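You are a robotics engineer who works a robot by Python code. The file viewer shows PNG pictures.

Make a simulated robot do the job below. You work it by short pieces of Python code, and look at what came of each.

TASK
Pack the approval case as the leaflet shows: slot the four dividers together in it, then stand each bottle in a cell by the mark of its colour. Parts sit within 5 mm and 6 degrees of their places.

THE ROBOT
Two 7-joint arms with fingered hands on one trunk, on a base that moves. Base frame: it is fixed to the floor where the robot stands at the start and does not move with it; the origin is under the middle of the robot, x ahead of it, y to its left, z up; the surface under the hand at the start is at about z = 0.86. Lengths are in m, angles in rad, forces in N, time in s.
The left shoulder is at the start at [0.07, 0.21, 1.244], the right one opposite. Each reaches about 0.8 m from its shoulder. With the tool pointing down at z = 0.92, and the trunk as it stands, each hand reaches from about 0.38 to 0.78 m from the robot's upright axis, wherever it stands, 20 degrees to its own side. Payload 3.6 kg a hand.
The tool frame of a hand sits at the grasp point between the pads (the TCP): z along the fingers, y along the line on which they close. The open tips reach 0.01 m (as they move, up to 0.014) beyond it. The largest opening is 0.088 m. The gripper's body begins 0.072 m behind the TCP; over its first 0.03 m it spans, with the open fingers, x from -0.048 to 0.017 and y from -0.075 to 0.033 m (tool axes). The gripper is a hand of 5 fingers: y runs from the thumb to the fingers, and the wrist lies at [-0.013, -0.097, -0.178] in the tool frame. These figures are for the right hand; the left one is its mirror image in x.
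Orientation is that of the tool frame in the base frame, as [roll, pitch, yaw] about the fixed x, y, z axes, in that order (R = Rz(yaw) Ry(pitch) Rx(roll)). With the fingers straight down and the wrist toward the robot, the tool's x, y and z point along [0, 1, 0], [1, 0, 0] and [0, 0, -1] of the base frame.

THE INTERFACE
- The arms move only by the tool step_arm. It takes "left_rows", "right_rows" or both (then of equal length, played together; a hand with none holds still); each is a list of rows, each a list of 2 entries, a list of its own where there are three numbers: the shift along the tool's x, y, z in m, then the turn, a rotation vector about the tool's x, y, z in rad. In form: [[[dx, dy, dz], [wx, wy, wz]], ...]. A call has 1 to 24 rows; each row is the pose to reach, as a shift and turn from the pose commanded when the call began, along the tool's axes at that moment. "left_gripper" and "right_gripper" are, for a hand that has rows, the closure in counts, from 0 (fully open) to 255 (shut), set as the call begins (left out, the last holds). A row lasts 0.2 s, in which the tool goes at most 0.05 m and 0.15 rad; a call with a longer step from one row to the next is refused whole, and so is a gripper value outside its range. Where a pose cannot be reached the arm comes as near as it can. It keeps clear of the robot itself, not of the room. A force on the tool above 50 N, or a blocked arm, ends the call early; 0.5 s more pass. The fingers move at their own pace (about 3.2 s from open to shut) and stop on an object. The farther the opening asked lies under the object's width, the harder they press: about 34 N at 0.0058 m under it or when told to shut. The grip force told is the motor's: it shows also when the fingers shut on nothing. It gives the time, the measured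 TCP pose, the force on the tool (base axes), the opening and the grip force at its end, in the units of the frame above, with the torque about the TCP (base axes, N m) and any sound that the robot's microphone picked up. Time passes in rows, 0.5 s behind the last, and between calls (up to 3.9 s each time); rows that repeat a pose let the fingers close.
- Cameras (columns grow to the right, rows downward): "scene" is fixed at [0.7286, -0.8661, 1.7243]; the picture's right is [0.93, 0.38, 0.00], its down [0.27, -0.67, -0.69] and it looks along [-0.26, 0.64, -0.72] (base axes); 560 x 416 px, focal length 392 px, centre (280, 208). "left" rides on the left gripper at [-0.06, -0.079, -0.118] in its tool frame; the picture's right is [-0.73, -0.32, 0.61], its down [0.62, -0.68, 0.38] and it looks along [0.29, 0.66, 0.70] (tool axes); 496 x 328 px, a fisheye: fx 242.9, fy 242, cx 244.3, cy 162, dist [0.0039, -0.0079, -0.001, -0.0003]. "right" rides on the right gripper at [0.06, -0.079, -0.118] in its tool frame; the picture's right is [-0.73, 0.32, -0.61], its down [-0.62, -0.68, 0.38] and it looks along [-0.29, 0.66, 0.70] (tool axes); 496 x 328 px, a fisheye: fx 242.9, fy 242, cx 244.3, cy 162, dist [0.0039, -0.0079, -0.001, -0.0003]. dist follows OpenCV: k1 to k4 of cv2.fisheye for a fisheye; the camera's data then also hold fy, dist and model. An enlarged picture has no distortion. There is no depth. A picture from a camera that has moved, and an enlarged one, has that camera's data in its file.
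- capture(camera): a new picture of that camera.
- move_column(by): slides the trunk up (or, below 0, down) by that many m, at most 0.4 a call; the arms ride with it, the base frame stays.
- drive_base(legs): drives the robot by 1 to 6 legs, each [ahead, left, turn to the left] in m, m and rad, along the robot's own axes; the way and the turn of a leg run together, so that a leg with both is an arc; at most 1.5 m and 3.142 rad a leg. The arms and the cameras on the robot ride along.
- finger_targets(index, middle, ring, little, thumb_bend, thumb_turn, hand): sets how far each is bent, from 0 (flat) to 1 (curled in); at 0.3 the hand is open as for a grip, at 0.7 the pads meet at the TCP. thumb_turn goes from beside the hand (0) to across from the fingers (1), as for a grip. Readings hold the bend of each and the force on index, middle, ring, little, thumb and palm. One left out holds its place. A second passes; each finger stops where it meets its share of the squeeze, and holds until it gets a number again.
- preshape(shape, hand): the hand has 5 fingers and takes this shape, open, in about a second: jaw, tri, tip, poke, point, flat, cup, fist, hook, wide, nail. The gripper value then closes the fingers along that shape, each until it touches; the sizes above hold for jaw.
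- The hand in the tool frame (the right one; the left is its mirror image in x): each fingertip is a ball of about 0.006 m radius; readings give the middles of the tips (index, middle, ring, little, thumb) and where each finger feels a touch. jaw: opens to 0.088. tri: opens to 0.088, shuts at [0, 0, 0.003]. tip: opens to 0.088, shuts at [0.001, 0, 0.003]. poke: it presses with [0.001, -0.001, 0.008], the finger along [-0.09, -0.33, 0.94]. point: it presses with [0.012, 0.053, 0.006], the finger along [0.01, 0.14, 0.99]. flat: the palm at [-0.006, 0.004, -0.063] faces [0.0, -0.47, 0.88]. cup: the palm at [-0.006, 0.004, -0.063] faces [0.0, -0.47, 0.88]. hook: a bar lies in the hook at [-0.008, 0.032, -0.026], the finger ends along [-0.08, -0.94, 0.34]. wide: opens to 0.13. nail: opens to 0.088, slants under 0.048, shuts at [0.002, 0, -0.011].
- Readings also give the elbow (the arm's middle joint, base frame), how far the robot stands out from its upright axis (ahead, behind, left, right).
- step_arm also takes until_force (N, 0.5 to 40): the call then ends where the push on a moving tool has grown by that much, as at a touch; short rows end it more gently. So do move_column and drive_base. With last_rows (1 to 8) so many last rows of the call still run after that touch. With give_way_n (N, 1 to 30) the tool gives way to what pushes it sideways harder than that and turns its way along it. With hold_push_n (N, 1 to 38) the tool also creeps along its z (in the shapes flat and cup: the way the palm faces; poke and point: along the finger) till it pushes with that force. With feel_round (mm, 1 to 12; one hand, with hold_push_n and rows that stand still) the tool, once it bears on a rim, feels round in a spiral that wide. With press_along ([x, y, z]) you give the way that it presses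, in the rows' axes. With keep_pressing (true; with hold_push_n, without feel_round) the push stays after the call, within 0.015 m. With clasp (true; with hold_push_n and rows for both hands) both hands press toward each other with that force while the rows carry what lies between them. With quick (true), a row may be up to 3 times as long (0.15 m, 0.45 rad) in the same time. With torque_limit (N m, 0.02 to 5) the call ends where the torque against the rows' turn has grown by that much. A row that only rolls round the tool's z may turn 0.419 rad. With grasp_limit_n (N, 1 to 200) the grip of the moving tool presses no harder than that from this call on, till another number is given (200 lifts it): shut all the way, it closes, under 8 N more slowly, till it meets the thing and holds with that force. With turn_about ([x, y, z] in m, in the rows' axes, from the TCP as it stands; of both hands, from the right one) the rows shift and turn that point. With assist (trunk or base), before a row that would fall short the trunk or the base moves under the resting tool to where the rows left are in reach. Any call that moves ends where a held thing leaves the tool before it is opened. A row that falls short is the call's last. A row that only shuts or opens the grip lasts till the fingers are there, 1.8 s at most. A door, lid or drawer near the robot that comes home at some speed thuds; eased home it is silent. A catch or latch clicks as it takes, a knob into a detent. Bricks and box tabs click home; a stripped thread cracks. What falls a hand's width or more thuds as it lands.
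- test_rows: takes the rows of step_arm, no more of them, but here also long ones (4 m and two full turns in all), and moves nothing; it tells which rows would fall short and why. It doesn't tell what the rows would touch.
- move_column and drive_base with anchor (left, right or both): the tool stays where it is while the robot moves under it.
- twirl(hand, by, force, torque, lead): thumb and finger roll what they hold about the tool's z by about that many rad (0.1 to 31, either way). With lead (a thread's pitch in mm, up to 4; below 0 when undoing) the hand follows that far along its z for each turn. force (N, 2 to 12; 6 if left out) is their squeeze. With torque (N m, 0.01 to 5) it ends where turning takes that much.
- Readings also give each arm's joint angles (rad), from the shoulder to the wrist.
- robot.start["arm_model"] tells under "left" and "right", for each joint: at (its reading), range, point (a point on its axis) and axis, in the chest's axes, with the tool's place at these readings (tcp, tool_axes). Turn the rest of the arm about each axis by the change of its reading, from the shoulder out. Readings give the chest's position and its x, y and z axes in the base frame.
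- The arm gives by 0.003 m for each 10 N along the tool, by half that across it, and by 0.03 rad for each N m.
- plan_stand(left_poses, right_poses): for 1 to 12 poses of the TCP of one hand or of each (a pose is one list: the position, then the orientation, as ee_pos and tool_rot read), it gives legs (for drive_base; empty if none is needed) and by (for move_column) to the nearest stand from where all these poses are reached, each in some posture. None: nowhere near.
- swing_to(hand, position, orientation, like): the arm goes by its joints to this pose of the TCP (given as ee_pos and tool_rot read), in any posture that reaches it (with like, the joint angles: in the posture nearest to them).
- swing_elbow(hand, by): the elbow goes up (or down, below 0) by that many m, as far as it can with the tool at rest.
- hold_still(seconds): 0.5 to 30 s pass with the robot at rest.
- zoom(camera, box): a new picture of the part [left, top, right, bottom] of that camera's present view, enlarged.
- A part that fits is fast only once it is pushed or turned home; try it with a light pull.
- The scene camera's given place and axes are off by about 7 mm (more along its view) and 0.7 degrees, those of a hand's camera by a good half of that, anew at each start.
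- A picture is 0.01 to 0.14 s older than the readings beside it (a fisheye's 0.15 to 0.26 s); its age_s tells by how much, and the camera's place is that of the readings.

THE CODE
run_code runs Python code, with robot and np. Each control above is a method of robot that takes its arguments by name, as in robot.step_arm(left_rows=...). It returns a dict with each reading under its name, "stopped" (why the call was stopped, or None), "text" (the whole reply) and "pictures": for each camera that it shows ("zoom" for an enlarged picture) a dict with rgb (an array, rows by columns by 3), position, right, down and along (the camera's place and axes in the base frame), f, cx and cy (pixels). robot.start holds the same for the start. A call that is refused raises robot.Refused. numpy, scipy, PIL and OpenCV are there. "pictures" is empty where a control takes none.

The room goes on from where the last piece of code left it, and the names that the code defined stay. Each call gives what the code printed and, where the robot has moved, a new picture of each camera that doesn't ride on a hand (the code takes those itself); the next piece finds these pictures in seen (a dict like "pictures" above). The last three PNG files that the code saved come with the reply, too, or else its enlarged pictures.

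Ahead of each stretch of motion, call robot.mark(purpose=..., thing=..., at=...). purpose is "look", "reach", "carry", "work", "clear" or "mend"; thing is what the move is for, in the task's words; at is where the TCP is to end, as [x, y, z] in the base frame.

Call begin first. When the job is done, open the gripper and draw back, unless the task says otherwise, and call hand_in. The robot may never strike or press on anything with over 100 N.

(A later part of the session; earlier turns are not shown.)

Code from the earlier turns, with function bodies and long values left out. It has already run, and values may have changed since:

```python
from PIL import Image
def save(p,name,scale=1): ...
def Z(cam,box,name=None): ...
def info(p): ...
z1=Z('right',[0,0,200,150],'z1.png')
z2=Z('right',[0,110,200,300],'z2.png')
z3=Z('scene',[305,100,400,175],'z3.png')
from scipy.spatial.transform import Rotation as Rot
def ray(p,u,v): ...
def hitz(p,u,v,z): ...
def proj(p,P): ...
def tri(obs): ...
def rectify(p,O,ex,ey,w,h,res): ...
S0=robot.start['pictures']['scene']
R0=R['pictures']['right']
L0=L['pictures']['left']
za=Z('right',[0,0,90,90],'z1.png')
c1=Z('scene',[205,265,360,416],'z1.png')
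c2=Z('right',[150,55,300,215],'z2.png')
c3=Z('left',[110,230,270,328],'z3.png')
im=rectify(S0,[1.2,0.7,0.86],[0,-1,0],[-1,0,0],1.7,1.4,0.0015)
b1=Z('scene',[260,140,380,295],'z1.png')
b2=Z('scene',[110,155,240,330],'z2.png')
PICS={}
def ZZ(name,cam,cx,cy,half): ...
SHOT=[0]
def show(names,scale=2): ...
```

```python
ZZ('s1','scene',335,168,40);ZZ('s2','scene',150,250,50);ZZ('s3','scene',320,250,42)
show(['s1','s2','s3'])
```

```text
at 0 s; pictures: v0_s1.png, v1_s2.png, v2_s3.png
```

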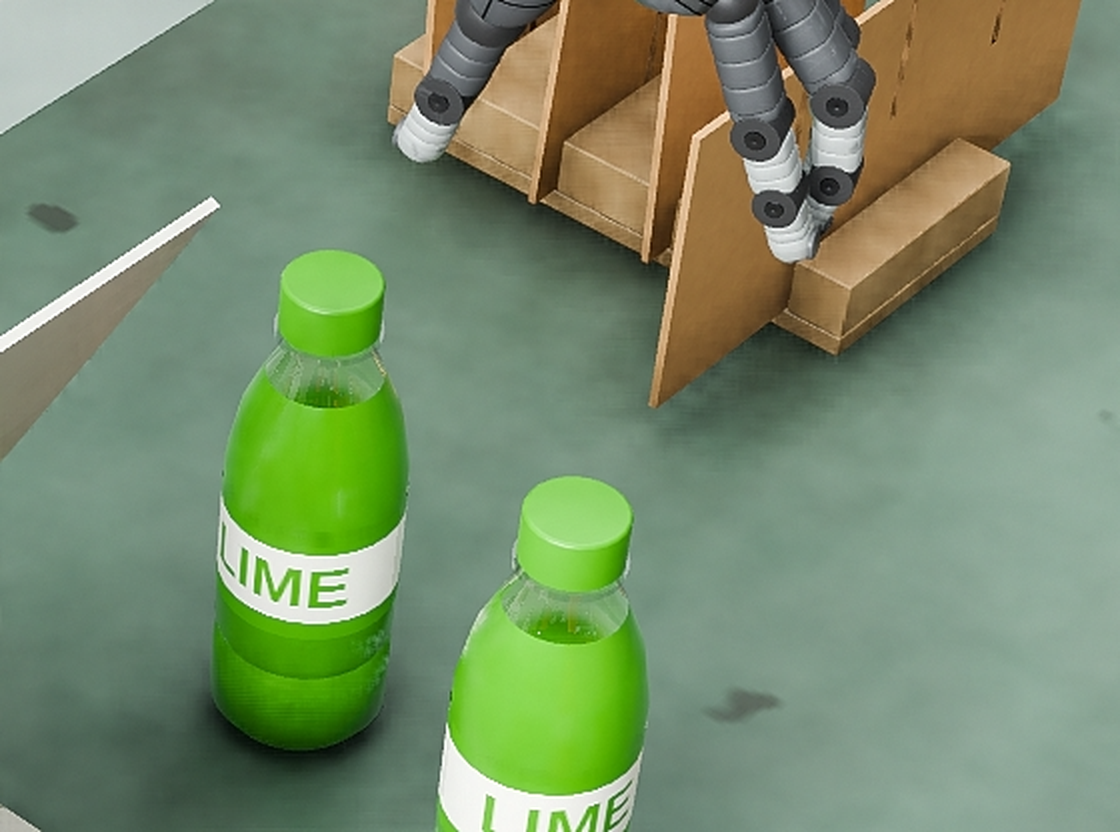

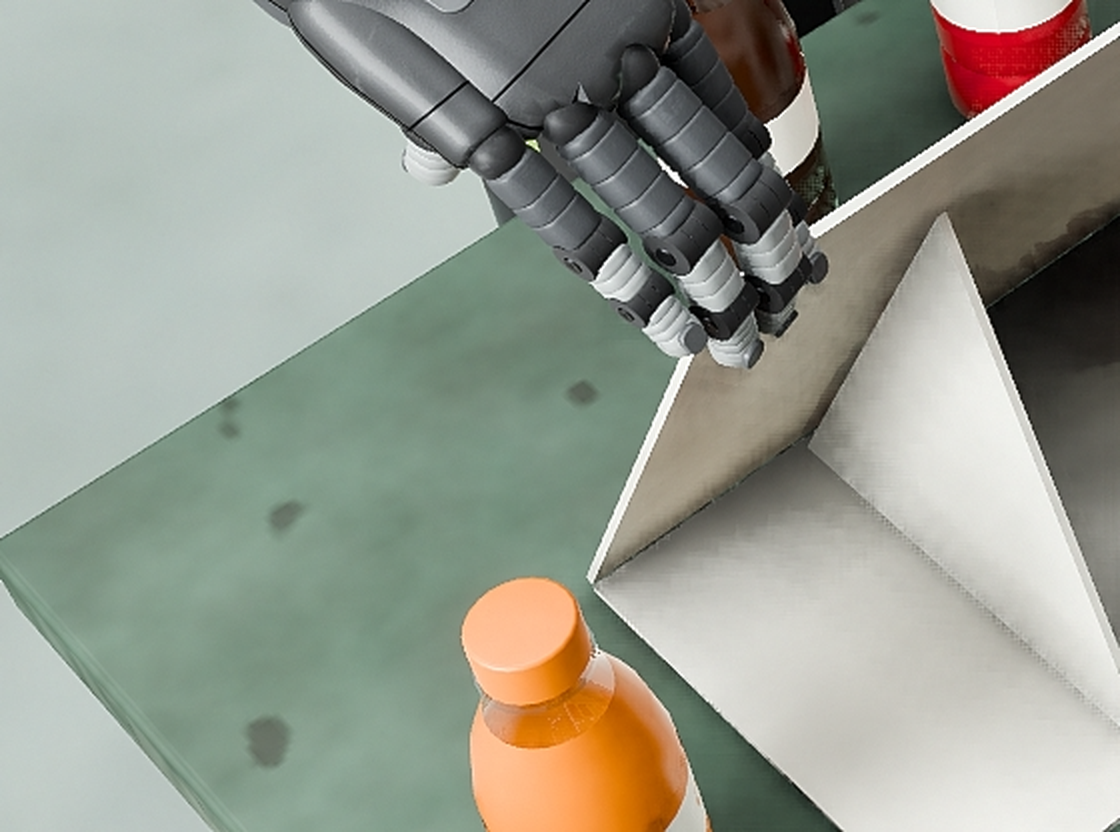

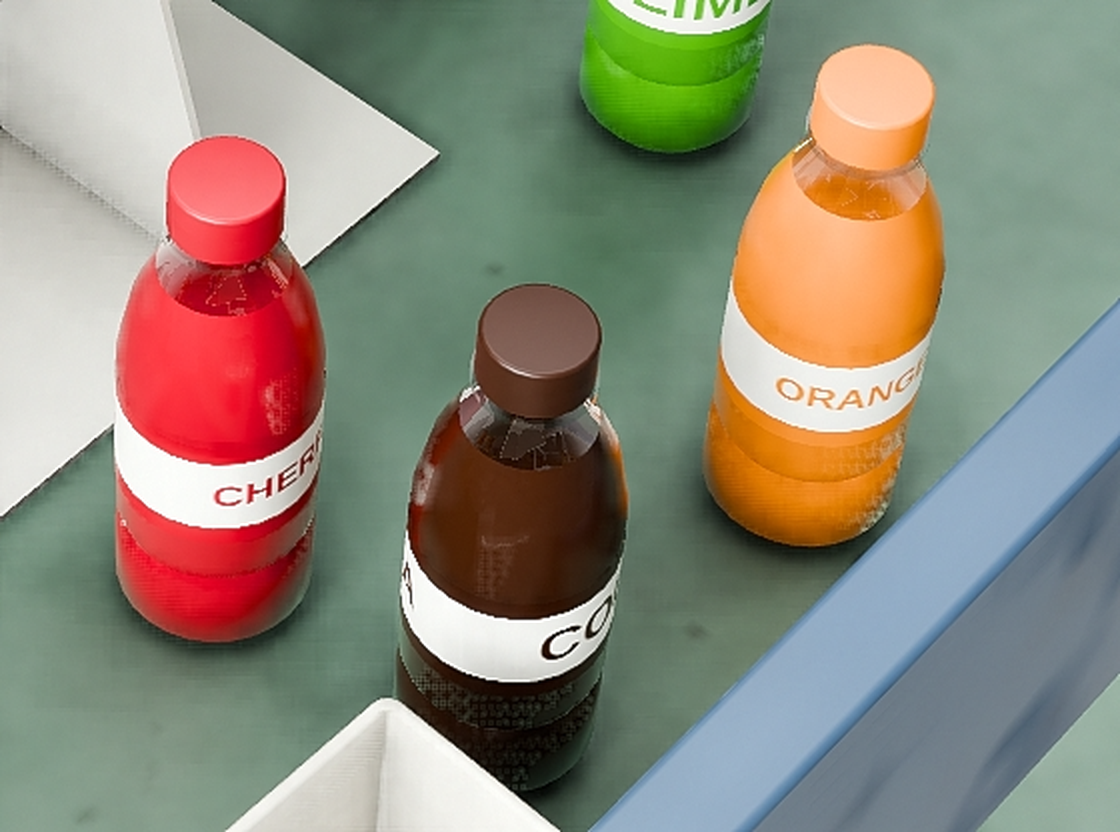

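```python
from scipy.optimize import least_squares
OBS=[]
def ob(pic,scale,sig=1.0,**pts):
    for k,(u,v) in pts.items(): OBS.append((pic,k,u/scale,v/scale,sig))
ob('l1',2,1.0,capO1=(250,853),capK1=(668,681),t_s1=(467,745))
ob('l1',2,2.5,rimFL=(598,588),rimNL=(805,727))
ob('l2',2,1.0,capG1=(261,211),capG2=(225,737),t_s2=(129,379),lbase=(653,386),lTLb=(721,530),lTLf=(735,562),t_s3=(678,251))
ob('r1',2,1.5,t_s4=(251,388),t_s5=(588,526),t_s6=(285,659),t_s7=(38,843),capO2=(892,231),lBR=(526,319))
ob('s1',2,1.0,capG2=(332,282),capG1=(578,513),t_s2=(742,705),lTLb=(220,206),lTLf=(212,197),t_rack=(836,354),longB=(652,406),longT=(696,136),sh1B=(646,261),sh2B=(533,202))
ob('s2',2,1.0,t_s4=(582,392),t_s5=(268,741),t_s6=(285,515),t_s7=(230,429),capO2=(521,624),lBR=(587,577))
ob('s3',2,1.0,capO1=(875,87),capK1=(540,331),capR1=(226,180),lbase=(439,154),t_s3=(492,269),rimNL=(386,700))
ob('c1',1,1.0,t_s1=(479,179),rimFL=(452,130),rimNR=(106,236),t_caseNR=(116,289))
ob('c2',1,1.0,rimNL=(114,78),rimFL=(246,61),rimNR=(328,415),t_caseNR=(256,450))
ob('c3',1,1.0,t_rack=(357,256),longB=(427,297),longT=(306,317),longT2=(90,303),sh1T2=(113,403),sh1B=(358,381),sh2T2=(97,490),sh2B=(355,480))
ob('z3',1,1.0,longT2=(480,67),sh1T2=(357,73),sh2T2=(303,50))
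ob('za',1,1.5,lTLf=(166,38),capO1=(457,334),capR1=(447,418))
ob('z1',1,1.0,capK1=(428,352))
ob('s1',2,4,Lthumb=(418,142)); ob('s2',2,4,Rring=(738,350),Rlittle=(680,338))
def Tof(r,h):
    T=np.eye(4);T[:3,:3]=Rot.from_euler('xyz',r[h+'_tool_rot']).as_matrix();T[:3,3]=r[h+'_ee_pos'];return T
st=robot.start
def tp(T,p): return T[:3,:3]@np.array(p)+T[:3,3]
KNOWN={'Lthumb':(tp(Tof(st,'left'),st['left_fingertips'][4]),0.002),'Rring':(tp(Tof(st,'right'),st['right_fingertips'][2]),0.002),'Rlittle':(tp(Tof(st,'right'),st['right_fingertips'][3]),0.002)}
CAL={c:np.zeros(6) for c in ('scene','left','right')}
SH={}
def corr(p,cal=None,sh=None):
    cal=CAL if cal is None else cal; sh=SH if sh is None else sh
    x=cal[p['cam']]+sh.get((p['cam'],p['shot']),0); Rm=np.stack([p['right'],p['down'],p['along']],1)
    R2=Rm@Rot.from_rotvec(x[:3]).as_matrix(); q=dict(p)
    q['position']=np.array(p['position'])+Rm@x[3:];q['right'],q['down'],q['along']=R2.T
    return q
PTS={}
ZT=[0.86,0.004]
def BA(verbose=True):
    names=sorted({o[1] for o in OBS}); idx={n:i for i,n in enumerate(names)}
    shots=sorted({(PICS[o[0]]['cam'],PICS[o[0]]['shot']) for o in OBS if PICS[o[0]]['cam']!='scene'})
    X0=[]
    for n in names:
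        oo=[(corr(PICS[o[0]]),o[2],o[3]) for o in OBS if o[1]==n]
        if n in PTS: X0.append(PTS[n])
        elif n in KNOWN: X0.append(KNOWN[n][0])
        elif n.startswith('t_'): X0.append(hitz(*oo[0],0.86))
        elif n.startswith('cap'): X0.append(hitz(*oo[0],1.02))
        elif n.startswith('rim'): X0.append(hitz(*oo[0],0.95))
        else: X0.append(tri(oo)[0])
    cams=('scene','left','right'); ns=len(shots)
    x0=np.r_[np.concatenate([CAL[c] for c in cams]),0.86,1.02,0.95,np.zeros(6*ns),np.ravel(X0)]
    bypic={}
    for o in OBS: bypic.setdefault(o[0],[]).append(o)
    def unpack(x):
        return {c:x[6*i:6*i+6] for i,c in enumerate(cams)},{s:x[21+6*i:27+6*i] for i,s in enumerate(shots)},x[21+6*ns:].reshape(-1,3)
    def f(x):
        cal,sh,X=unpack(x); r=[]
        for pn,oo in bypic.items():
            uv=proj(corr(PICS[pn],cal,sh),X[[idx[o[1]] for o in oo]])
            r.append(((uv-np.array([o[2:4] for o in oo]))/np.array([o[4] for o in oo])[:,None]).ravel())
        r.append(cal['scene']/np.array([.012,.012,.012,.007,.007,.012]))
        for c in cams[1:]: r.append(cal[c]/np.array([.007]*3+[.004]*3))
        for s in shots: r.append(sh[s]/np.array([.001]*3+[.0004]*3))
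        r.append([(x[18]-ZT[0])/ZT[1]])
        for n,i in idx.items():
            if n.startswith('t_'): r.append([(X[i,2]-x[18])/.0003])
            if n.startswith('cap'): r.append([(X[i,2]-x[19])/.0003])
            if n.startswith('rim'): r.append([(X[i,2]-x[20])/.0005])
            if n in KNOWN: r.append((X[i]-KNOWN[n][0])/KNOWN[n][1])
        return np.concatenate(r)
    s=least_squares(f,x0,loss='soft_l1',f_scale=2.0,x_scale=0.01)
    cal,sh,X=unpack(s.x); CAL.update(cal); SH.update(sh); PTS.update({n:X[i] for n,i in idx.items()})
    sd=np.sqrt(np.diag(np.linalg.pinv(s.jac.T@s.jac)))
    print('cost',s.cost,'z table/cap/rim',s.x[18:21],sd[18:21])
    for i,c in enumerate(cams): print(c,CAL[c],sd[6*i:6*i+6])
    for o in OBS:
        e=proj(corr(PICS[o[0]]),PTS[o[1]])[0]-o[2:4]
        if np.abs(e).max()>2*o[4]: print('  res',o[:2],e)
    if verbose:
        for n,i in idx.items(): print(n,PTS[n],sd[21+6*ns+3*i:24+6*ns+3*i])
BA()
```

```text
cost 20.780425745877118 z table/cap/rim [0.8601 1.0253 0.9497] [0.0027 0.0022 0.0025]
scene [ 0.0146  0.0117 -0.0023 -0.0011 -0.004  -0.019 ] [0.0026 0.0034 0.0032 0.0034 0.0028 0.0056]
left [ 0.001  -0.001  -0.0016 -0.0026  0.0022 -0.0051] [0.0036 0.0029 0.0033 0.0024 0.0026 0.0019]
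right [-0.0043 -0.0027  0.0021 -0.0003 -0.0001  0.0062] [0.004  0.0035 0.0034 0.0027 0.002  0.0021]
Lthumb [ 0.5188 -0.0222  1.1147] [0.0018 0.0019 0.0018]
Rlittle [ 0.3582 -0.5126  1.168 ] [0.0017 0.0017 0.0018]
Rring [ 0.3608 -0.4995  1.1514] [0.0017 0.0017 0.0018]
capG1 [ 0.5785 -0.0463  1.0252] [0.0023 0.003  0.0022]
capG2 [0.4862 0.0239 1.0253] [0.0022 0.0034 0.0022]
capK1 [ 0.6008 -0.2868  1.0254] [0.0021 0.0022 0.0022]
capO1 [ 0.6559 -0.1768  1.0254] [0.0024 0.0026 0.0022]
capO2 [ 0.2806 -0.5201  1.0253] [0.0022 0.0023 0.0022]
capR1 [ 0.5136 -0.2693  1.0253] [0.0019 0.0022 0.0022]
lBR [ 0.1895 -0.4174  0.866 ] [0.0027 0.0024 0.0033]
lTLb [ 0.4844 -0.0812  1.1238] [0.002  0.0028 0.0021]
lTLf [ 0.482  -0.0803  1.1248] [0.002  0.0028 0.0021]
lbase [ 0.5208 -0.0964  0.8621] [0.0022 0.0028 0.0029]
longB [0.5532 0.1997 0.867 ] [0.0029 0.0047 0.0034]
longT [0.5535 0.1985 0.9785] [0.0028 0.0047 0.0029]
longT2 [0.6434 0.4315 0.976 ] [0.0036 0.0064 0.0031]
rimFL [ 0.7069 -0.4004  0.95  ] [0.0027 0.0023 0.0025]
rimNL [ 0.5888 -0.3498  0.9496] [0.0022 0.0021 0.0025]
rimNR [ 0.4867 -0.5841  0.9496] [0.0022 0.0024 0.0025]
sh1B [0.5298 0.2783 0.8656] [0.0031 0.0055 0.0038]
sh1T2 [0.5707 0.3913 0.9772] [0.0033 0.0063 0.0033]
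sh2B [0.4829 0.299  0.8638] [0.0031 0.0061 0.0043]
sh2T2 [0.5313 0.4054 0.9773] [0.0033 0.0068 0.0035]
t_caseNR [ 0.4886 -0.5867  0.86  ] [0.0023 0.0025 0.0028]
t_rack [0.6029 0.2599 0.86  ] [0.0031 0.0049 0.0028]
t_s1 [ 0.7392 -0.3816  0.86  ] [0.0029 0.0025 0.0028]
t_s2 [0.617  0.0762 0.86  ] [0.0028 0.0038 0.0028]
t_s3 [ 0.5511 -0.1328  0.8601] [0.0023 0.0027 0.0028]
t_s4 [ 0.1394 -0.3498  0.8601] [0.0028 0.0025 0.0028]
t_s5 [ 0.1296 -0.5048  0.8601] [0.003  0.0026 0.0028]
t_s6 [ 0.0784 -0.431   0.8601] [0.0032 0.0026 0.0028]
t_s7 [ 0.0383 -0.4083  0.8601] [0.0035 0.0026 0.0028]
at 0 s; pictures: none, as the robot has not moved
```

```python
ZZ('s4','scene',175,180,55);ZZ('r2','right',390,70,70);ZZ('s5','scene',150,340,76)
show(['s4','r2','s5'])
```

```text
at 0 s; pictures: v0_s4.png, v1_r2.png, v2_s5.png
```

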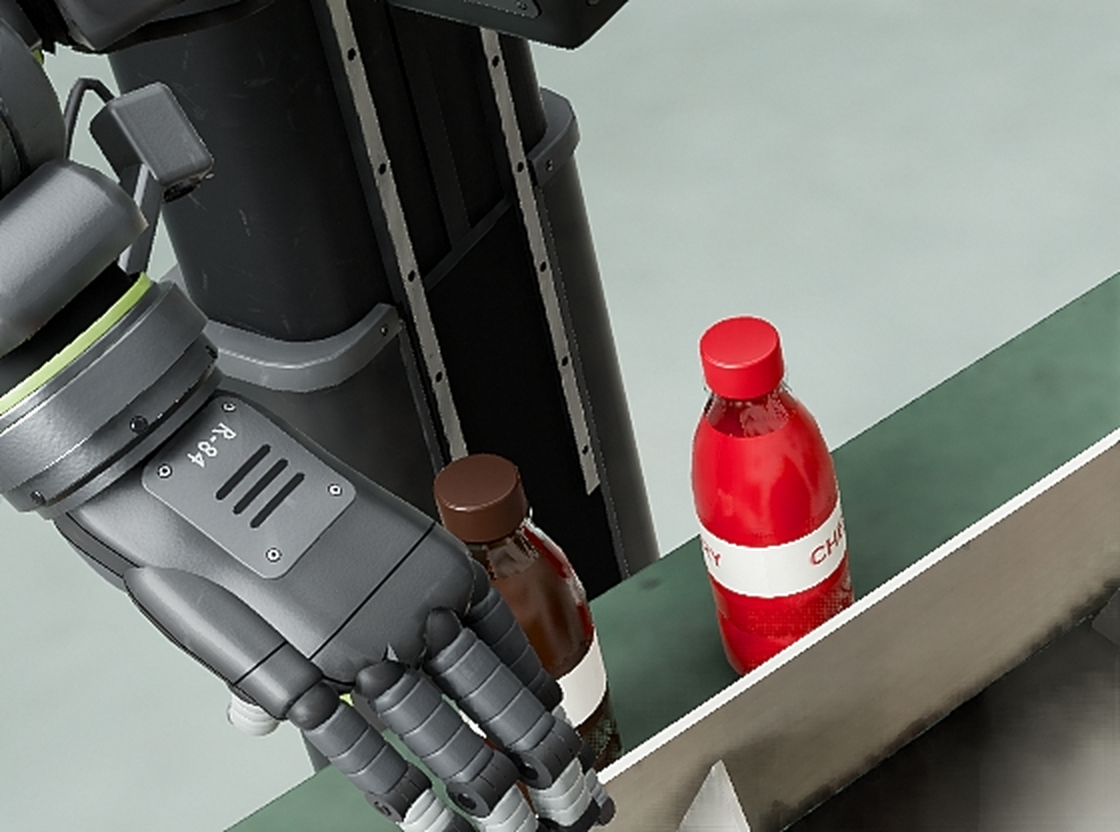

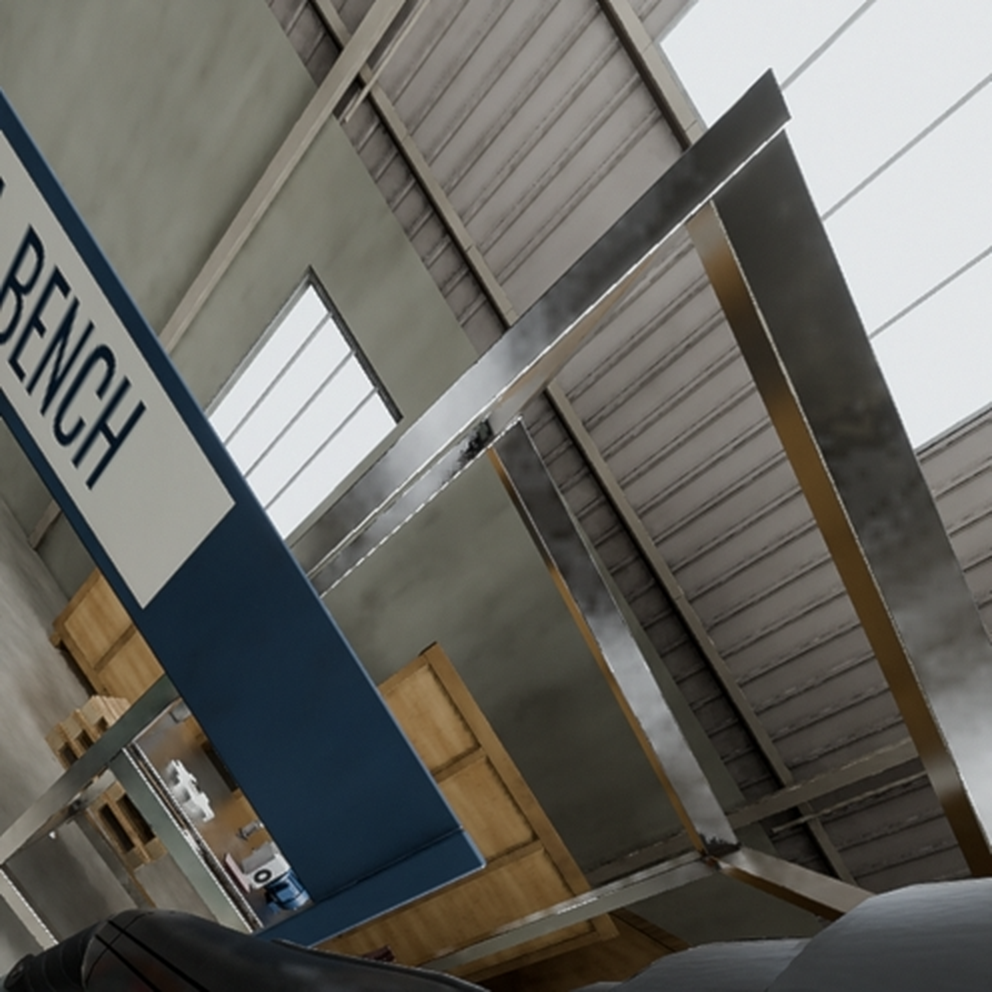

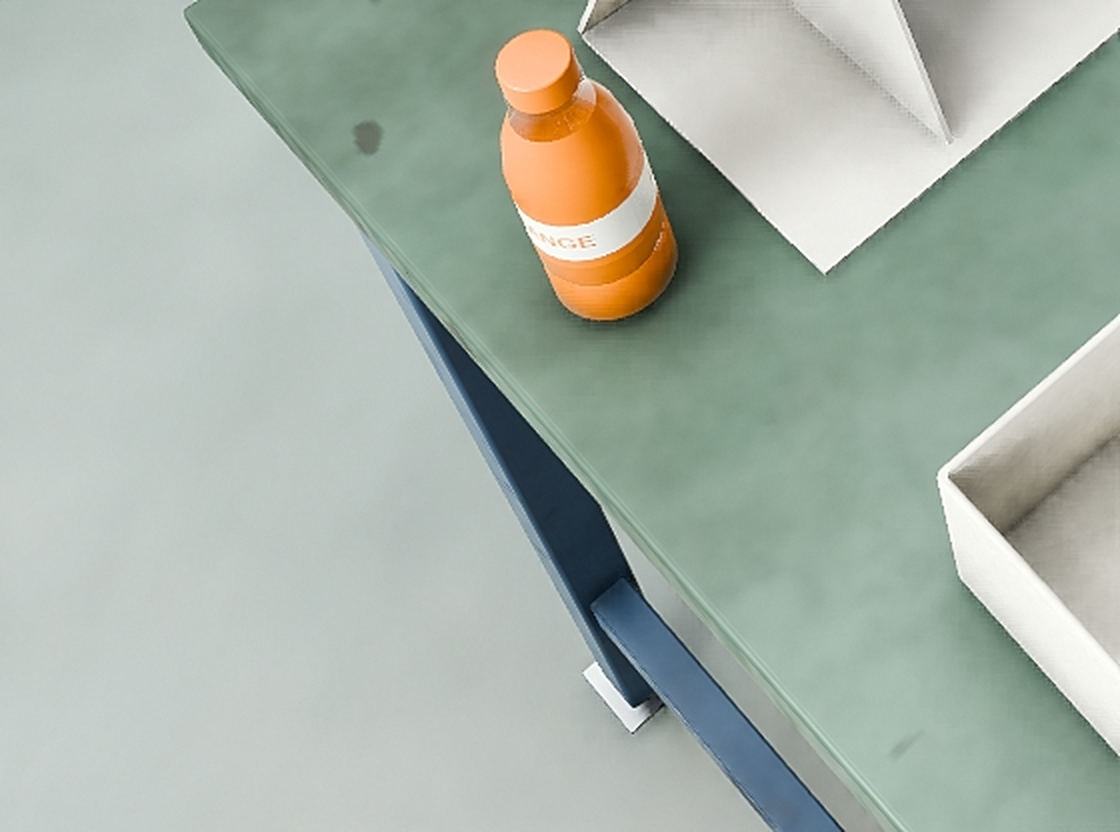

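```python
def C(n): return corr(PICS[n])
def H(n,u,v,z,s=2): return hitz(C(n),u/s,v/s,z)
e1=H('s5',184,11,.86); e2=H('s4',1120,270,.86); e3=H('s1',214,0,.86); e4=H('s5',905,830,.86)
print(e1,e2,e3,e4)
d=e3-e1; TH=np.arctan2(d[1],d[0])-np.pi/2; print('table yaw',np.degrees(TH), np.degrees(np.arctan2(*(e4-e1)[[1,0]])))
U=np.array([np.cos(TH),np.sin(TH),0]);V=np.array([-np.sin(TH),np.cos(TH),0]);Zv=np.array([0,0,1.])
def uvz(P): return np.array([P@U,P@V,P[2]])
def xyz(u,v,z): return U*u+V*v+Zv*z
ob('s4',2,1.0,capR2=(741,344),capK2=(477,481))
PTS['capR2']=H('s4',741,344,1.0253);PTS['capK2']=H('s4',477,481,1.0253)
for n in PTS: print(n,uvz(PTS[n]))
print('corner',uvz(e1),'foot',uvz(H('s5',632,730,0.005)),uvz(H('s5',583,672,0.005)),uvz(H('s5',662,705,0.005)))
X,e=tri([(C('r2'),485/2,866/2),(C('c1'),211,247)]);print('post top',uvz(X),e)
X2,e=tri([(C('r2'),463/2,829/2),(C('c1'),258,201)]);print('post top',uvz(X2),e)
def hitplane(p,u,v,P0,n):
    d=ray(p,u,v);o=np.array(p['position']);return o+d*((np.array(P0)-o)@n)/(d@n)
print('beam bottom',uvz(hitplane(C('r2'),313/2,905/2,X+0.01*U,U)))
print('far-left corner',uvz(H('S0',495,171,.86,1)))
print('leaf TR',uvz(hitz(C('z2'),409,90,1.125)),'base',uvz(H('s5',826,273,.862)))
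# column: symmetric rails about y=0
for x in (-0.1,-0.05,0,0.05): print(x,hitplane(C('s4'),383/2,169/2,[x,0,0],np.array([1,0,0])),hitplane(C('s4'),496/2,62/2,[x,0,0],np.array([1,0,0])))
for x in (0.1,0.13,0.16,0.19): print('chest',x,hitplane(C('S0'),353/2,258/2,[x,0,0],np.array([1,0,0])),hitplane(C('S0'),420/2,200/2,[x,0,0],np.array([1,0,0])),hitplane(C('S0'),322/2,122/2,[x,0,0],np.array([1,0,0])),hitplane(C('S0'),426/2,48/2,[x,0,0],np.array([1,0,0])))
```

```text
[-0.0025 -0.4788  0.86  ] [0.2279 0.1133 0.86  ] [0.3329 0.3804 0.86  ] [ 0.5132 -0.6789  0.86  ]
table yaw -21.321791401298565 -21.201854866380014
Lthumb [0.4914 0.168  1.1147]
Rlittle [ 0.52   -0.3473  1.168 ]
Rring [ 0.5177 -0.3342  1.1514]
capG1 [0.5557 0.1672 1.0252]
capG2 [0.4442 0.199  1.0253]
capK1 [ 0.664  -0.0488  1.0254]
capO1 [0.6753 0.0738 1.0254]
capO2 [ 0.4505 -0.3824  1.0253]
capR1 [ 0.5764 -0.0641  1.0253]
lBR [ 0.3283 -0.32    0.866 ]
lTLb [0.4808 0.1005 1.1238]
lTLf [0.4782 0.1005 1.1248]
lbase [0.5202 0.0996 0.8621]
longB [0.4427 0.3872 0.867 ]
longT [0.4434 0.3862 0.9785]
longT2 [0.4425 0.6359 0.976 ]
rimFL [ 0.8041 -0.116   0.95  ]
rimNL [ 0.6756 -0.1117  0.9496]
rimNR [ 0.6658 -0.3672  0.9496]
sh1B [0.3924 0.4519 0.8656]
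sh1T2 [0.3893 0.572  0.9772]
sh2B [0.3411 0.4541 0.8638]
sh2T2 [0.3475 0.5708 0.9773]
t_caseNR [ 0.6685 -0.3689  0.86  ]
t_rack [0.4672 0.4613 0.86  ]
t_s1 [ 0.8273 -0.0867  0.86  ]
t_s2 [0.5471 0.2954 0.86  ]
t_s3 [0.5617 0.0766 0.8601]
t_s4 [ 0.2571 -0.2752  0.8601]
t_s5 [ 0.3043 -0.4231  0.8601]
t_s6 [ 0.2298 -0.373   0.8601]
t_s7 [ 0.1842 -0.3664  0.8601]
capR2 [ 0.2564 -0.0783  1.0253]
capK2 [ 0.2482 -0.1904  1.0253]
corner [ 0.1718 -0.4469  0.86  ] foot [ 0.251  -0.4417  0.005 ] [ 0.1872 -0.4425  0.005 ] [ 0.2525 -0.4151  0.005 ]
post top [ 0.8488 -0.4206  1.2979] [0.0004503348485674515, 0.00045033484856761433]
post top [ 0.8493 -0.392   1.2983] [0.00010804142377683133, 0.00010804142377686239]
beam bottom [ 0.8588 -0.3936  1.2083]
far-left corner [0.8355 0.7445 0.86  ]
leaf TR [ 0.4816 -0.3188  1.125 ] base [ 0.5202 -0.3193  0.862 ]
-0.1 [-0.1     0.0065  0.899 ] [-0.1     0.1009  0.8986]
-0.05 [-0.05   -0.0466  0.9497] [-0.05    0.0421  0.9493]
0 [ 0.     -0.0997  1.0003] [ 0.     -0.0166  0.9999]
0.05 [ 0.05   -0.1528  1.0509] [ 0.05   -0.0754  1.0506]
chest 0.1 [ 0.1    -0.0875  1.0861] [0.1    0.1103 1.0748] [ 0.1    -0.0921  1.2925] [0.1    0.1806 1.2904]
chest 0.13 [ 0.13   -0.125   1.1172] [0.13   0.0634 1.1064] [ 0.13   -0.1294  1.3138] [0.13   0.1304 1.3118]
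chest 0.16 [ 0.16   -0.1625  1.1483] [0.16   0.0166 1.1381] [ 0.16   -0.1666  1.3351] [0.16   0.0802 1.3332]
chest 0.19 [ 0.19   -0.1999  1.1794] [ 0.19   -0.0303  1.1697] [ 0.19   -0.2039  1.3564] [0.19   0.03   1.3546]
at 0 s; pictures: none, as the robot has not moved
```

```python
AM=st['arm_model']
def rodr(a,t):
    K=np.array([[0,-a[2],a[1]],[a[2],0,-a[0]],[-a[1],a[0],0]]);return np.eye(3)+np.sin(t)*K+(1-np.cos(t))*K@K
MOD={h:dict(at=np.array(AM[h]['at']),rng=np.array(AM[h]['range']),pt=np.array(AM[h]['point']),ax=np.array([np.array(a)/np.linalg.norm(a) for a in AM[h]['axis']]),tcp=np.array(AM[h]['tcp']),R=Rot.from_matrix(np.array(AM[h]['tool_axes']).T).as_matrix()) for h in AM}
def FK(h,q):
    m=MOD[h];Rm=np.eye(3);t=np.zeros(3);P=[];A=[]
    for i in range(7):
        P.append(Rm@m['pt'][i]+t);A.append(Rm@m['ax'][i])
        Ri=rodr(m['ax'][i],q[i]-m['at'][i]);t=t+Rm@(m['pt'][i]-Ri@m['pt'][i]);Rm=Rm@Ri
    return Rm@m['tcp']+t,Rm@m['R'],np.array(P),np.array(A)
def logR(Rm):
    c=np.clip((np.trace(Rm)-1)/2,-1,1);a=np.arccos(c);w=np.array([Rm[2,1]-Rm[1,2],Rm[0,2]-Rm[2,0],Rm[1,0]-Rm[0,1]])
    if a>3.0: return Rot.from_matrix(Rm).as_rotvec()
    return w*(0.5 if a<1e-6 else a/(2*np.sin(a)))
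def IK(h,Tc,q0,it=60):
    m=MOD[h];q=np.array(q0,float)
    for k in range(it):
        p,Rm,P,A=FK(h,q);e=np.r_[Tc[:3,3]-p,0.3*logR(Tc[:3,:3]@Rm.T)]
        if np.linalg.norm(e)<2e-4:break
        J=np.r_[np.cross(A,p-P).T,0.3*A.T]
        for _ in range(3):
            dq=J.T@np.linalg.solve(J@J.T+1e-4*np.eye(6),e)
            bad=((q<=m['rng'][:,0]+1e-6)&(dq<0))|((q>=m['rng'][:,1]-1e-6)&(dq>0))
            if not bad.any():break
            J=J.copy();J[:,bad]=0
        q=np.clip(q+dq*min(1,0.3/max(np.abs(dq).max(),1e-9)),m['rng'][:,0],m['rng'][:,1])
    return q,np.linalg.norm(e),P
def mkT(p,Rm):
    T=np.eye(4);T[:3,:3]=Rm;T[:3,3]=p;return T
def Rz(a): return rodr([0,0,1],a)
RD=np.array([[0,1,0],[1,0,0],[0,0,-1.]])
def Rtool(yaw_deg,ty=0,tx=0): # yaw of tool y from table's u axis; then tilt about tool y, tool x
    return Rz(TH+np.radians(yaw_deg))@RD@rodr([0,1,0],np.radians(ty))@rodr([1,0,0],np.radians(tx))
def PT(u,v,z,yaw=0,ty=0,tx=0): return mkT(xyz(u,v,z),Rtool(yaw,ty,tx))
def chestT(u,v,hd,z): return mkT(xyz(u,v,z),Rz(TH+np.radians(hd)))
def family(h,T,Ch,n=24):
    # self-motion manifold near the start's branch
    Tc=np.linalg.inv(Ch)@T;m=MOD[h];s=1 if h=='left' else -1
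    out=[]
    for q0 in ([s*1.5,.6,-s*1.5,1.4,1.2,-1.0,s*1.0],[s*.8,.8,-s*1.,1.2,1.0,-1.0,0.5],[s*1.5,1.6,-s*1.5,1.4,1.5,-1.0,0.]):
        q,e,P=IK(h,Tc,q0)
        if e<1e-3:break
    if e>1e-3:return []
    out=[(q,P)]
    for sg in (1,-1):
        qq=q.copy();prev=None
        for k in range(n):
            p,Rm,P,A=FK(h,qq);J=np.r_[np.cross(A,p-P).T,0.3*A.T];nv=np.linalg.svd(J)[2][-1]
            nv=nv*(sg*np.sign(nv[0]) if prev is None else np.sign(nv@prev));prev=nv
            q2=qq+0.12*nv
            if (q2<m['rng'][:,0]).any() or (q2>m['rng'][:,1]).any():break
            qq,e,P=IK(h,Tc,q2,8)
            if e>1e-3:break
            out.append((qq,P))
    return [(q,P@Ch[:3,:3].T+Ch[:3,3]) for q,P in out]
LEAF=np.array([xyz(0.48,v,1.125) for v in np.linspace(-0.32,0.10,43)])
def segd(a,b,Pn):
    t=np.clip((Pn-a)@(b-a)/((b-a)@(b-a)),0,1);return np.linalg.norm(Pn-a-t[:,None]*(b-a),axis=1).min()
def leafclear(P): return min(segd(P[1],P[3],LEAF)-.06,segd(P[3],P[5],LEAF)-.055)
def marg(h,q): return np.minimum(q-MOD[h]['rng'][:,0],MOD[h]['rng'][:,1]-q).min()
def rep(name,h,T,Ch):
    F=family(h,T,Ch)
    if not F: print(f'  {name:10s} unreachable');return
    q,P=max(F,key=lambda a:min(marg(h,a[0]),leafclear(a[1])*8))
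    print(f'  {name:10s} d={np.linalg.norm(P[5]-P[1]):.3f} marg={marg(h,q):.2f} clr={leafclear(P):.3f} elbow={uvz(P[3]).round(2)} ez=[{min(a[1][3,2] for a in F):.2f},{max(a[1][3,2] for a in F):.2f}] q={q.round(2)}')
tasks=[('L long','left',PT(.443,.53,.96)),('L sh1','left',PT(.392,.505,.96)),('L sh3','left',PT(.292,.505,.96)),('L sh3 t','left',PT(.292,.505,.96,0,15)),('R long','right',PT(.443,.44,.96)),
('L long pl','left',PT(.735,-.22,.96,-2)),('R long pl','right',PT(.733,-.32,.96,-2)),('L c1','left',PT(.735,-.18,.96,-92)),('L c3','left',PT(.73,-.305,.96,-92)),('L c3 t','left',PT(.73,-.305,.96,-92,15))]
for s_ in [(0,0,21.3,1.244),(0.15,-0.03,-15,1.34),(0.15,0,0,1.34),(0.12,0,-25,1.34),(0.1,0.2,21.3,1.34)]:
    print(s_)
    for t_ in tasks: rep(*t_,chestT(*s_))
def pose6(T): return [float(a) for a in np.r_[T[:3,3],Rot.from_matrix(T[:3,:3]).as_euler('xyz')]]
print(robot.plan_stand(left_poses=[pose6(PT(.735,-.18,.96,-92))],right_poses=[pose6(PT(.733,-.32,.96,-2))]))
print(robot.plan_stand(left_poses=[pose6(PT(.73,-.305,.96,-92)),pose6(PT(.292,.505,.96))]))
```

```text
(0, 0, 21.3, 1.244)
  L long     d=0.493 marg=0.76 clr=0.408 elbow=[0.07 0.52 1.22] ez=[1.04,1.30] q=[ 1.45  1.03 -1.74  1.41  1.53 -0.65  0.03]
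  L sh1      d=0.440 marg=0.77 clr=0.402 elbow=[0.02 0.53 1.22] ez=[1.03,1.29] q=[ 1.48  1.19 -1.79  1.69  1.35 -0.64  0.23]
  L sh3      d=0.377 marg=0.53 clr=0.451 elbow=[-0.08  0.52  1.23] ez=[1.05,1.25] q=[ 1.65  1.51 -2.01  1.98  1.3  -0.61  0.21]
  L sh3 t    d=0.343 marg=0.39 clr=0.413 elbow=[-0.07  0.52  1.24] ez=[1.05,1.25] q=[ 1.7   1.48 -2.09  2.12  0.78 -0.74  0.55]
  R long     unreachable
  L long pl  unreachable
  R long pl  d=0.533 marg=0.06 clr=0.050 elbow=[ 0.4  -0.31  1.32] ez=[1.29,1.32] q=[-1.09  2.32  0.01  1.16  2.65 -0.18 -0.  ]
  L c1       unreachable
  L c3       unreachable
  L c3 t     unreachable
(0.15, -0.03, -15, 1.34)
  L long     d=0.441 marg=0.66 clr=0.246 elbow=[0.36 0.44 1.41] ez=[1.28,1.42] q=[-0.14  1.91 -1.56  1.69  1.57  0.75  0.37]
  L sh1      d=0.414 marg=0.62 clr=0.246 elbow=[0.32 0.45 1.42] ez=[1.31,1.42] q=[ 0.2   1.94 -1.92  1.82  1.57  0.76  0.19]
  L sh3      d=0.420 marg=0.31 clr=0.246 elbow=[0.32 0.46 1.4 ] ez=[1.37,1.42] q=[ 0.19  1.84 -2.25  1.79  1.58  1.11  0.12]
  L sh3 t    d=0.382 marg=0.19 clr=0.246 elbow=[0.3  0.46 1.41] ez=[1.37,1.43] q=[ 0.33  1.89 -2.32  1.96 -1.28 -1.08  2.81]
  R long     unreachable
  L long pl  d=0.554 marg=0.36 clr=0.081 elbow=[0.55 0.04 1.27] ez=[1.13,1.32] q=[ 1.36 -0.04 -2.    0.99  0.89 -1.04  1.65]
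  R long pl  d=0.522 marg=0.46 clr=0.055 elbow=[ 0.41 -0.43  1.29] ez=[1.10,1.34] q=[ 1.46  0.44 -2.1   1.23  0.99 -0.53  1.08]
  L c1       d=0.574 marg=0.59 clr=0.074 elbow=[0.56 0.11 1.24] ez=[1.15,1.29] q=[ 1.24  0.19 -1.68  0.79  2.03 -0.8  -1.03]
  L c3       unreachable
  L c3 t     d=0.599 marg=0.16 clr=0.048 elbow=[ 0.5  -0.01  1.23] ez=[1.21,1.25] q=[ 1.18 -0.25 -1.52  0.35  1.7  -0.65 -1.06]
(0.15, 0, 0, 1.34)
  L long     d=0.408 marg=0.67 clr=0.297 elbow=[0.16 0.51 1.36] ez=[1.15,1.37] q=[ 1.    1.86 -1.89  1.84  1.43 -0.05  0.05]
  L sh1      d=0.374 marg=0.52 clr=0.297 elbow=[0.12 0.5  1.38] ez=[1.18,1.40] q=[ 1.07  1.98 -2.04  1.99 -0.29 -0.05  1.68]
  L sh3      d=0.367 marg=0.49 clr=0.297 elbow=[0.15 0.5  1.43] ez=[1.30,1.43] q=[ 0.56  2.02 -2.    2.02  1.46  0.47 -0.08]
  L sh3 t    d=0.331 marg=0.34 clr=0.297 elbow=[0.11 0.49 1.41] ez=[1.31,1.43] q=[ 0.83  2.09 -2.19  2.17 -1.03 -0.5   2.16]
  R long     unreachable
  L long pl  unreachable
  R long pl  d=0.480 marg=0.55 clr=0.060 elbow=[ 0.42 -0.44  1.3 ] ez=[1.07,1.35] q=[ 1.42  0.93 -2.02  1.48  0.81 -0.56  1.15]
  L c1       unreachable
  L c3       unreachable
  L c3 t     unreachable
(0.12, 0, -25, 1.34)
  L long     d=0.436 marg=0.60 clr=0.246 elbow=[0.38 0.44 1.41] ez=[1.31,1.42] q=[ 0.16  1.91 -1.96  1.71  1.64  0.82  0.34]
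  L sh1      d=0.408 marg=0.45 clr=0.246 elbow=[0.37 0.45 1.41] ez=[1.36,1.42] q=[ 0.2   1.91 -2.12  1.84  1.71  0.94  0.18]
  L sh3      unreachable
  L sh3 t    d=0.377 marg=0.07 clr=0.246 elbow=[0.37 0.45 1.37] ez=[1.36,1.37] q=[ 0.27  1.75 -2.49  1.98 -1.14 -1.34  2.89]
  R long     unreachable
  L long pl  d=0.558 marg=0.42 clr=0.083 elbow=[0.54 0.04 1.28] ez=[1.13,1.32] q=[ 1.4   0.08 -2.07  0.96  0.98 -1.    1.68]
  R long pl  d=0.590 marg=0.23 clr=0.028 elbow=[ 0.38 -0.32  1.27] ez=[1.18,1.28] q=[ 1.41 -0.02 -2.33  0.58  2.02 -0.4   0.21]
  L c1       d=0.577 marg=0.65 clr=0.080 elbow=[0.56 0.11 1.25] ez=[1.16,1.28] q=[ 1.26  0.33 -1.72  0.77  2.14 -0.77 -1.06]
  L c3       unreachable
  L c3 t     unreachable
(0.1, 0.2, 21.3, 1.34)
  L long     d=0.351 marg=0.42 clr=0.408 elbow=[0.17 0.72 1.29] ez=[1.04,1.35] q=[ 1.39  1.   -2.1   2.09  0.36 -0.76  1.35]
  L sh1      d=0.306 marg=0.25 clr=0.402 elbow=[0.16 0.72 1.3 ] ez=[1.05,1.33] q=[ 1.48  1.01 -2.3   2.27  0.16 -0.86  1.56]
  L sh3      d=0.249 marg=0.03 clr=0.451 elbow=[0.08 0.73 1.3 ] ez=[1.15,1.30] q=[ 1.45  1.27 -2.5   2.48 -0.15 -0.9   1.58]
  L sh3 t    unreachable
  R long     unreachable
  L long pl  unreachable
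  R long pl  d=0.573 marg=0.37 clr=0.041 elbow=[ 0.41 -0.22  1.29] ez=[1.15,1.30] q=[ 0.9   1.38 -1.62  0.81  2.49 -0.41 -0.68]
  L c1       unreachable
  L c3       unreachable
  L c3 t     unreachable
{'stopped': None, 'text': 'legs: [[0.15, -0.15, 0.0], [0.0, 0.0, -0.262]]\nby: 0.0', 'legs': [[0.15, -0.15, 0.0], [0.0, 0.0, -0.262]], 'by': 0.0, 'pictures': {}}
{'stopped': None, 'text': 'legs: [[0.075, -0.075, 0.0], [0.0, 0.0, -1.047]]\nby: 0.0', 'legs': [[0.075, -0.075, 0.0], [0.0, 0.0, -1.047]], 'by': 0.0, 'pictures': {}}
at 0 s; pictures: scene
```

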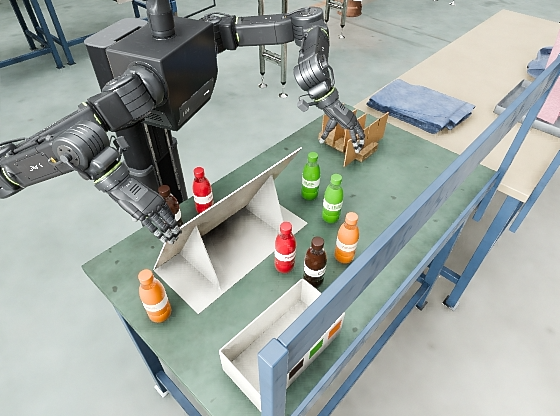

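```python
import time
def probe(**kw):
    t=time.time();r=robot.plan_stand(**kw)
    if r.get('legs') is None: return r['text']
    x=y=a=0
    for l in r['legs']:
        x+=l[0]*np.cos(a)-l[1]*np.sin(a);y+=l[0]*np.sin(a)+l[1]*np.cos(a);a+=l[2]
    return uvz(np.array([x,y,0]))[:2].round(3).tolist(),round(np.degrees(a-TH),1),r['by'],len(r['legs']),round(time.time()-t,1)
for u,v in [(.9,-.2),(.97,-.2),(1.05,-.2),(.85,-.45),(.85,-.6),(.8,-.75),(.7,-.9),(.6,-1.0)]:
    print('R',u,v,probe(right_poses=[pose6(PT(u,v,1.05))]))
for u,v in [(.8,-.3),(.8,-.4),(.75,-.5),(.7,-.6)]:
    print('L',u,v,probe(left_poses=[pose6(PT(u,v,1.05,-60))],right_poses=[pose6(PT(.75,v-.2,1.05))]))
```

```text
R 0.9 -0.2 ([0.097, -0.043], np.float64(51.3), 0.0, 2, 0.6)
R 0.97 -0.2 ([1.142, -0.037], np.float64(6.3), 0.0, 2, 0.6)
R 1.05 -0.2 ([1.114, 0.032], np.float64(21.3), 0.0, 1, 0.5)
R 0.85 -0.45 ([0.194, -0.085], np.float64(6.3), 0.0, 2, 0.5)
R 0.85 -0.6 ([0.37, -0.741], np.float64(21.3), 0.0, 1, 0.4)
R 0.8 -0.75 ([0.203, -0.726], np.float64(21.3), 0.0, 1, 0.4)
R 0.7 -0.9 ([0.036, -0.711], np.float64(21.3), 0.0, 1, 0.3)
R 0.6 -1.0 ([-0.061, -0.668], np.float64(21.3), 0.0, 1, 0.3)
L 0.8 -0.3 ([0.44, -0.714], np.float64(21.3), 0.0, 1, 0.5)
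L 0.8 -0.4 ([0.37, -0.741], np.float64(21.3), 0.0, 1, 0.4)
L 0.75 -0.5 ([0.3, -0.769], np.float64(21.3), 0.0, 1, 0.4)
L 0.7 -0.6 ([0.203, -0.726], np.float64(21.3), 0.0, 1, 0.4)
at 0 s; pictures: scene
```

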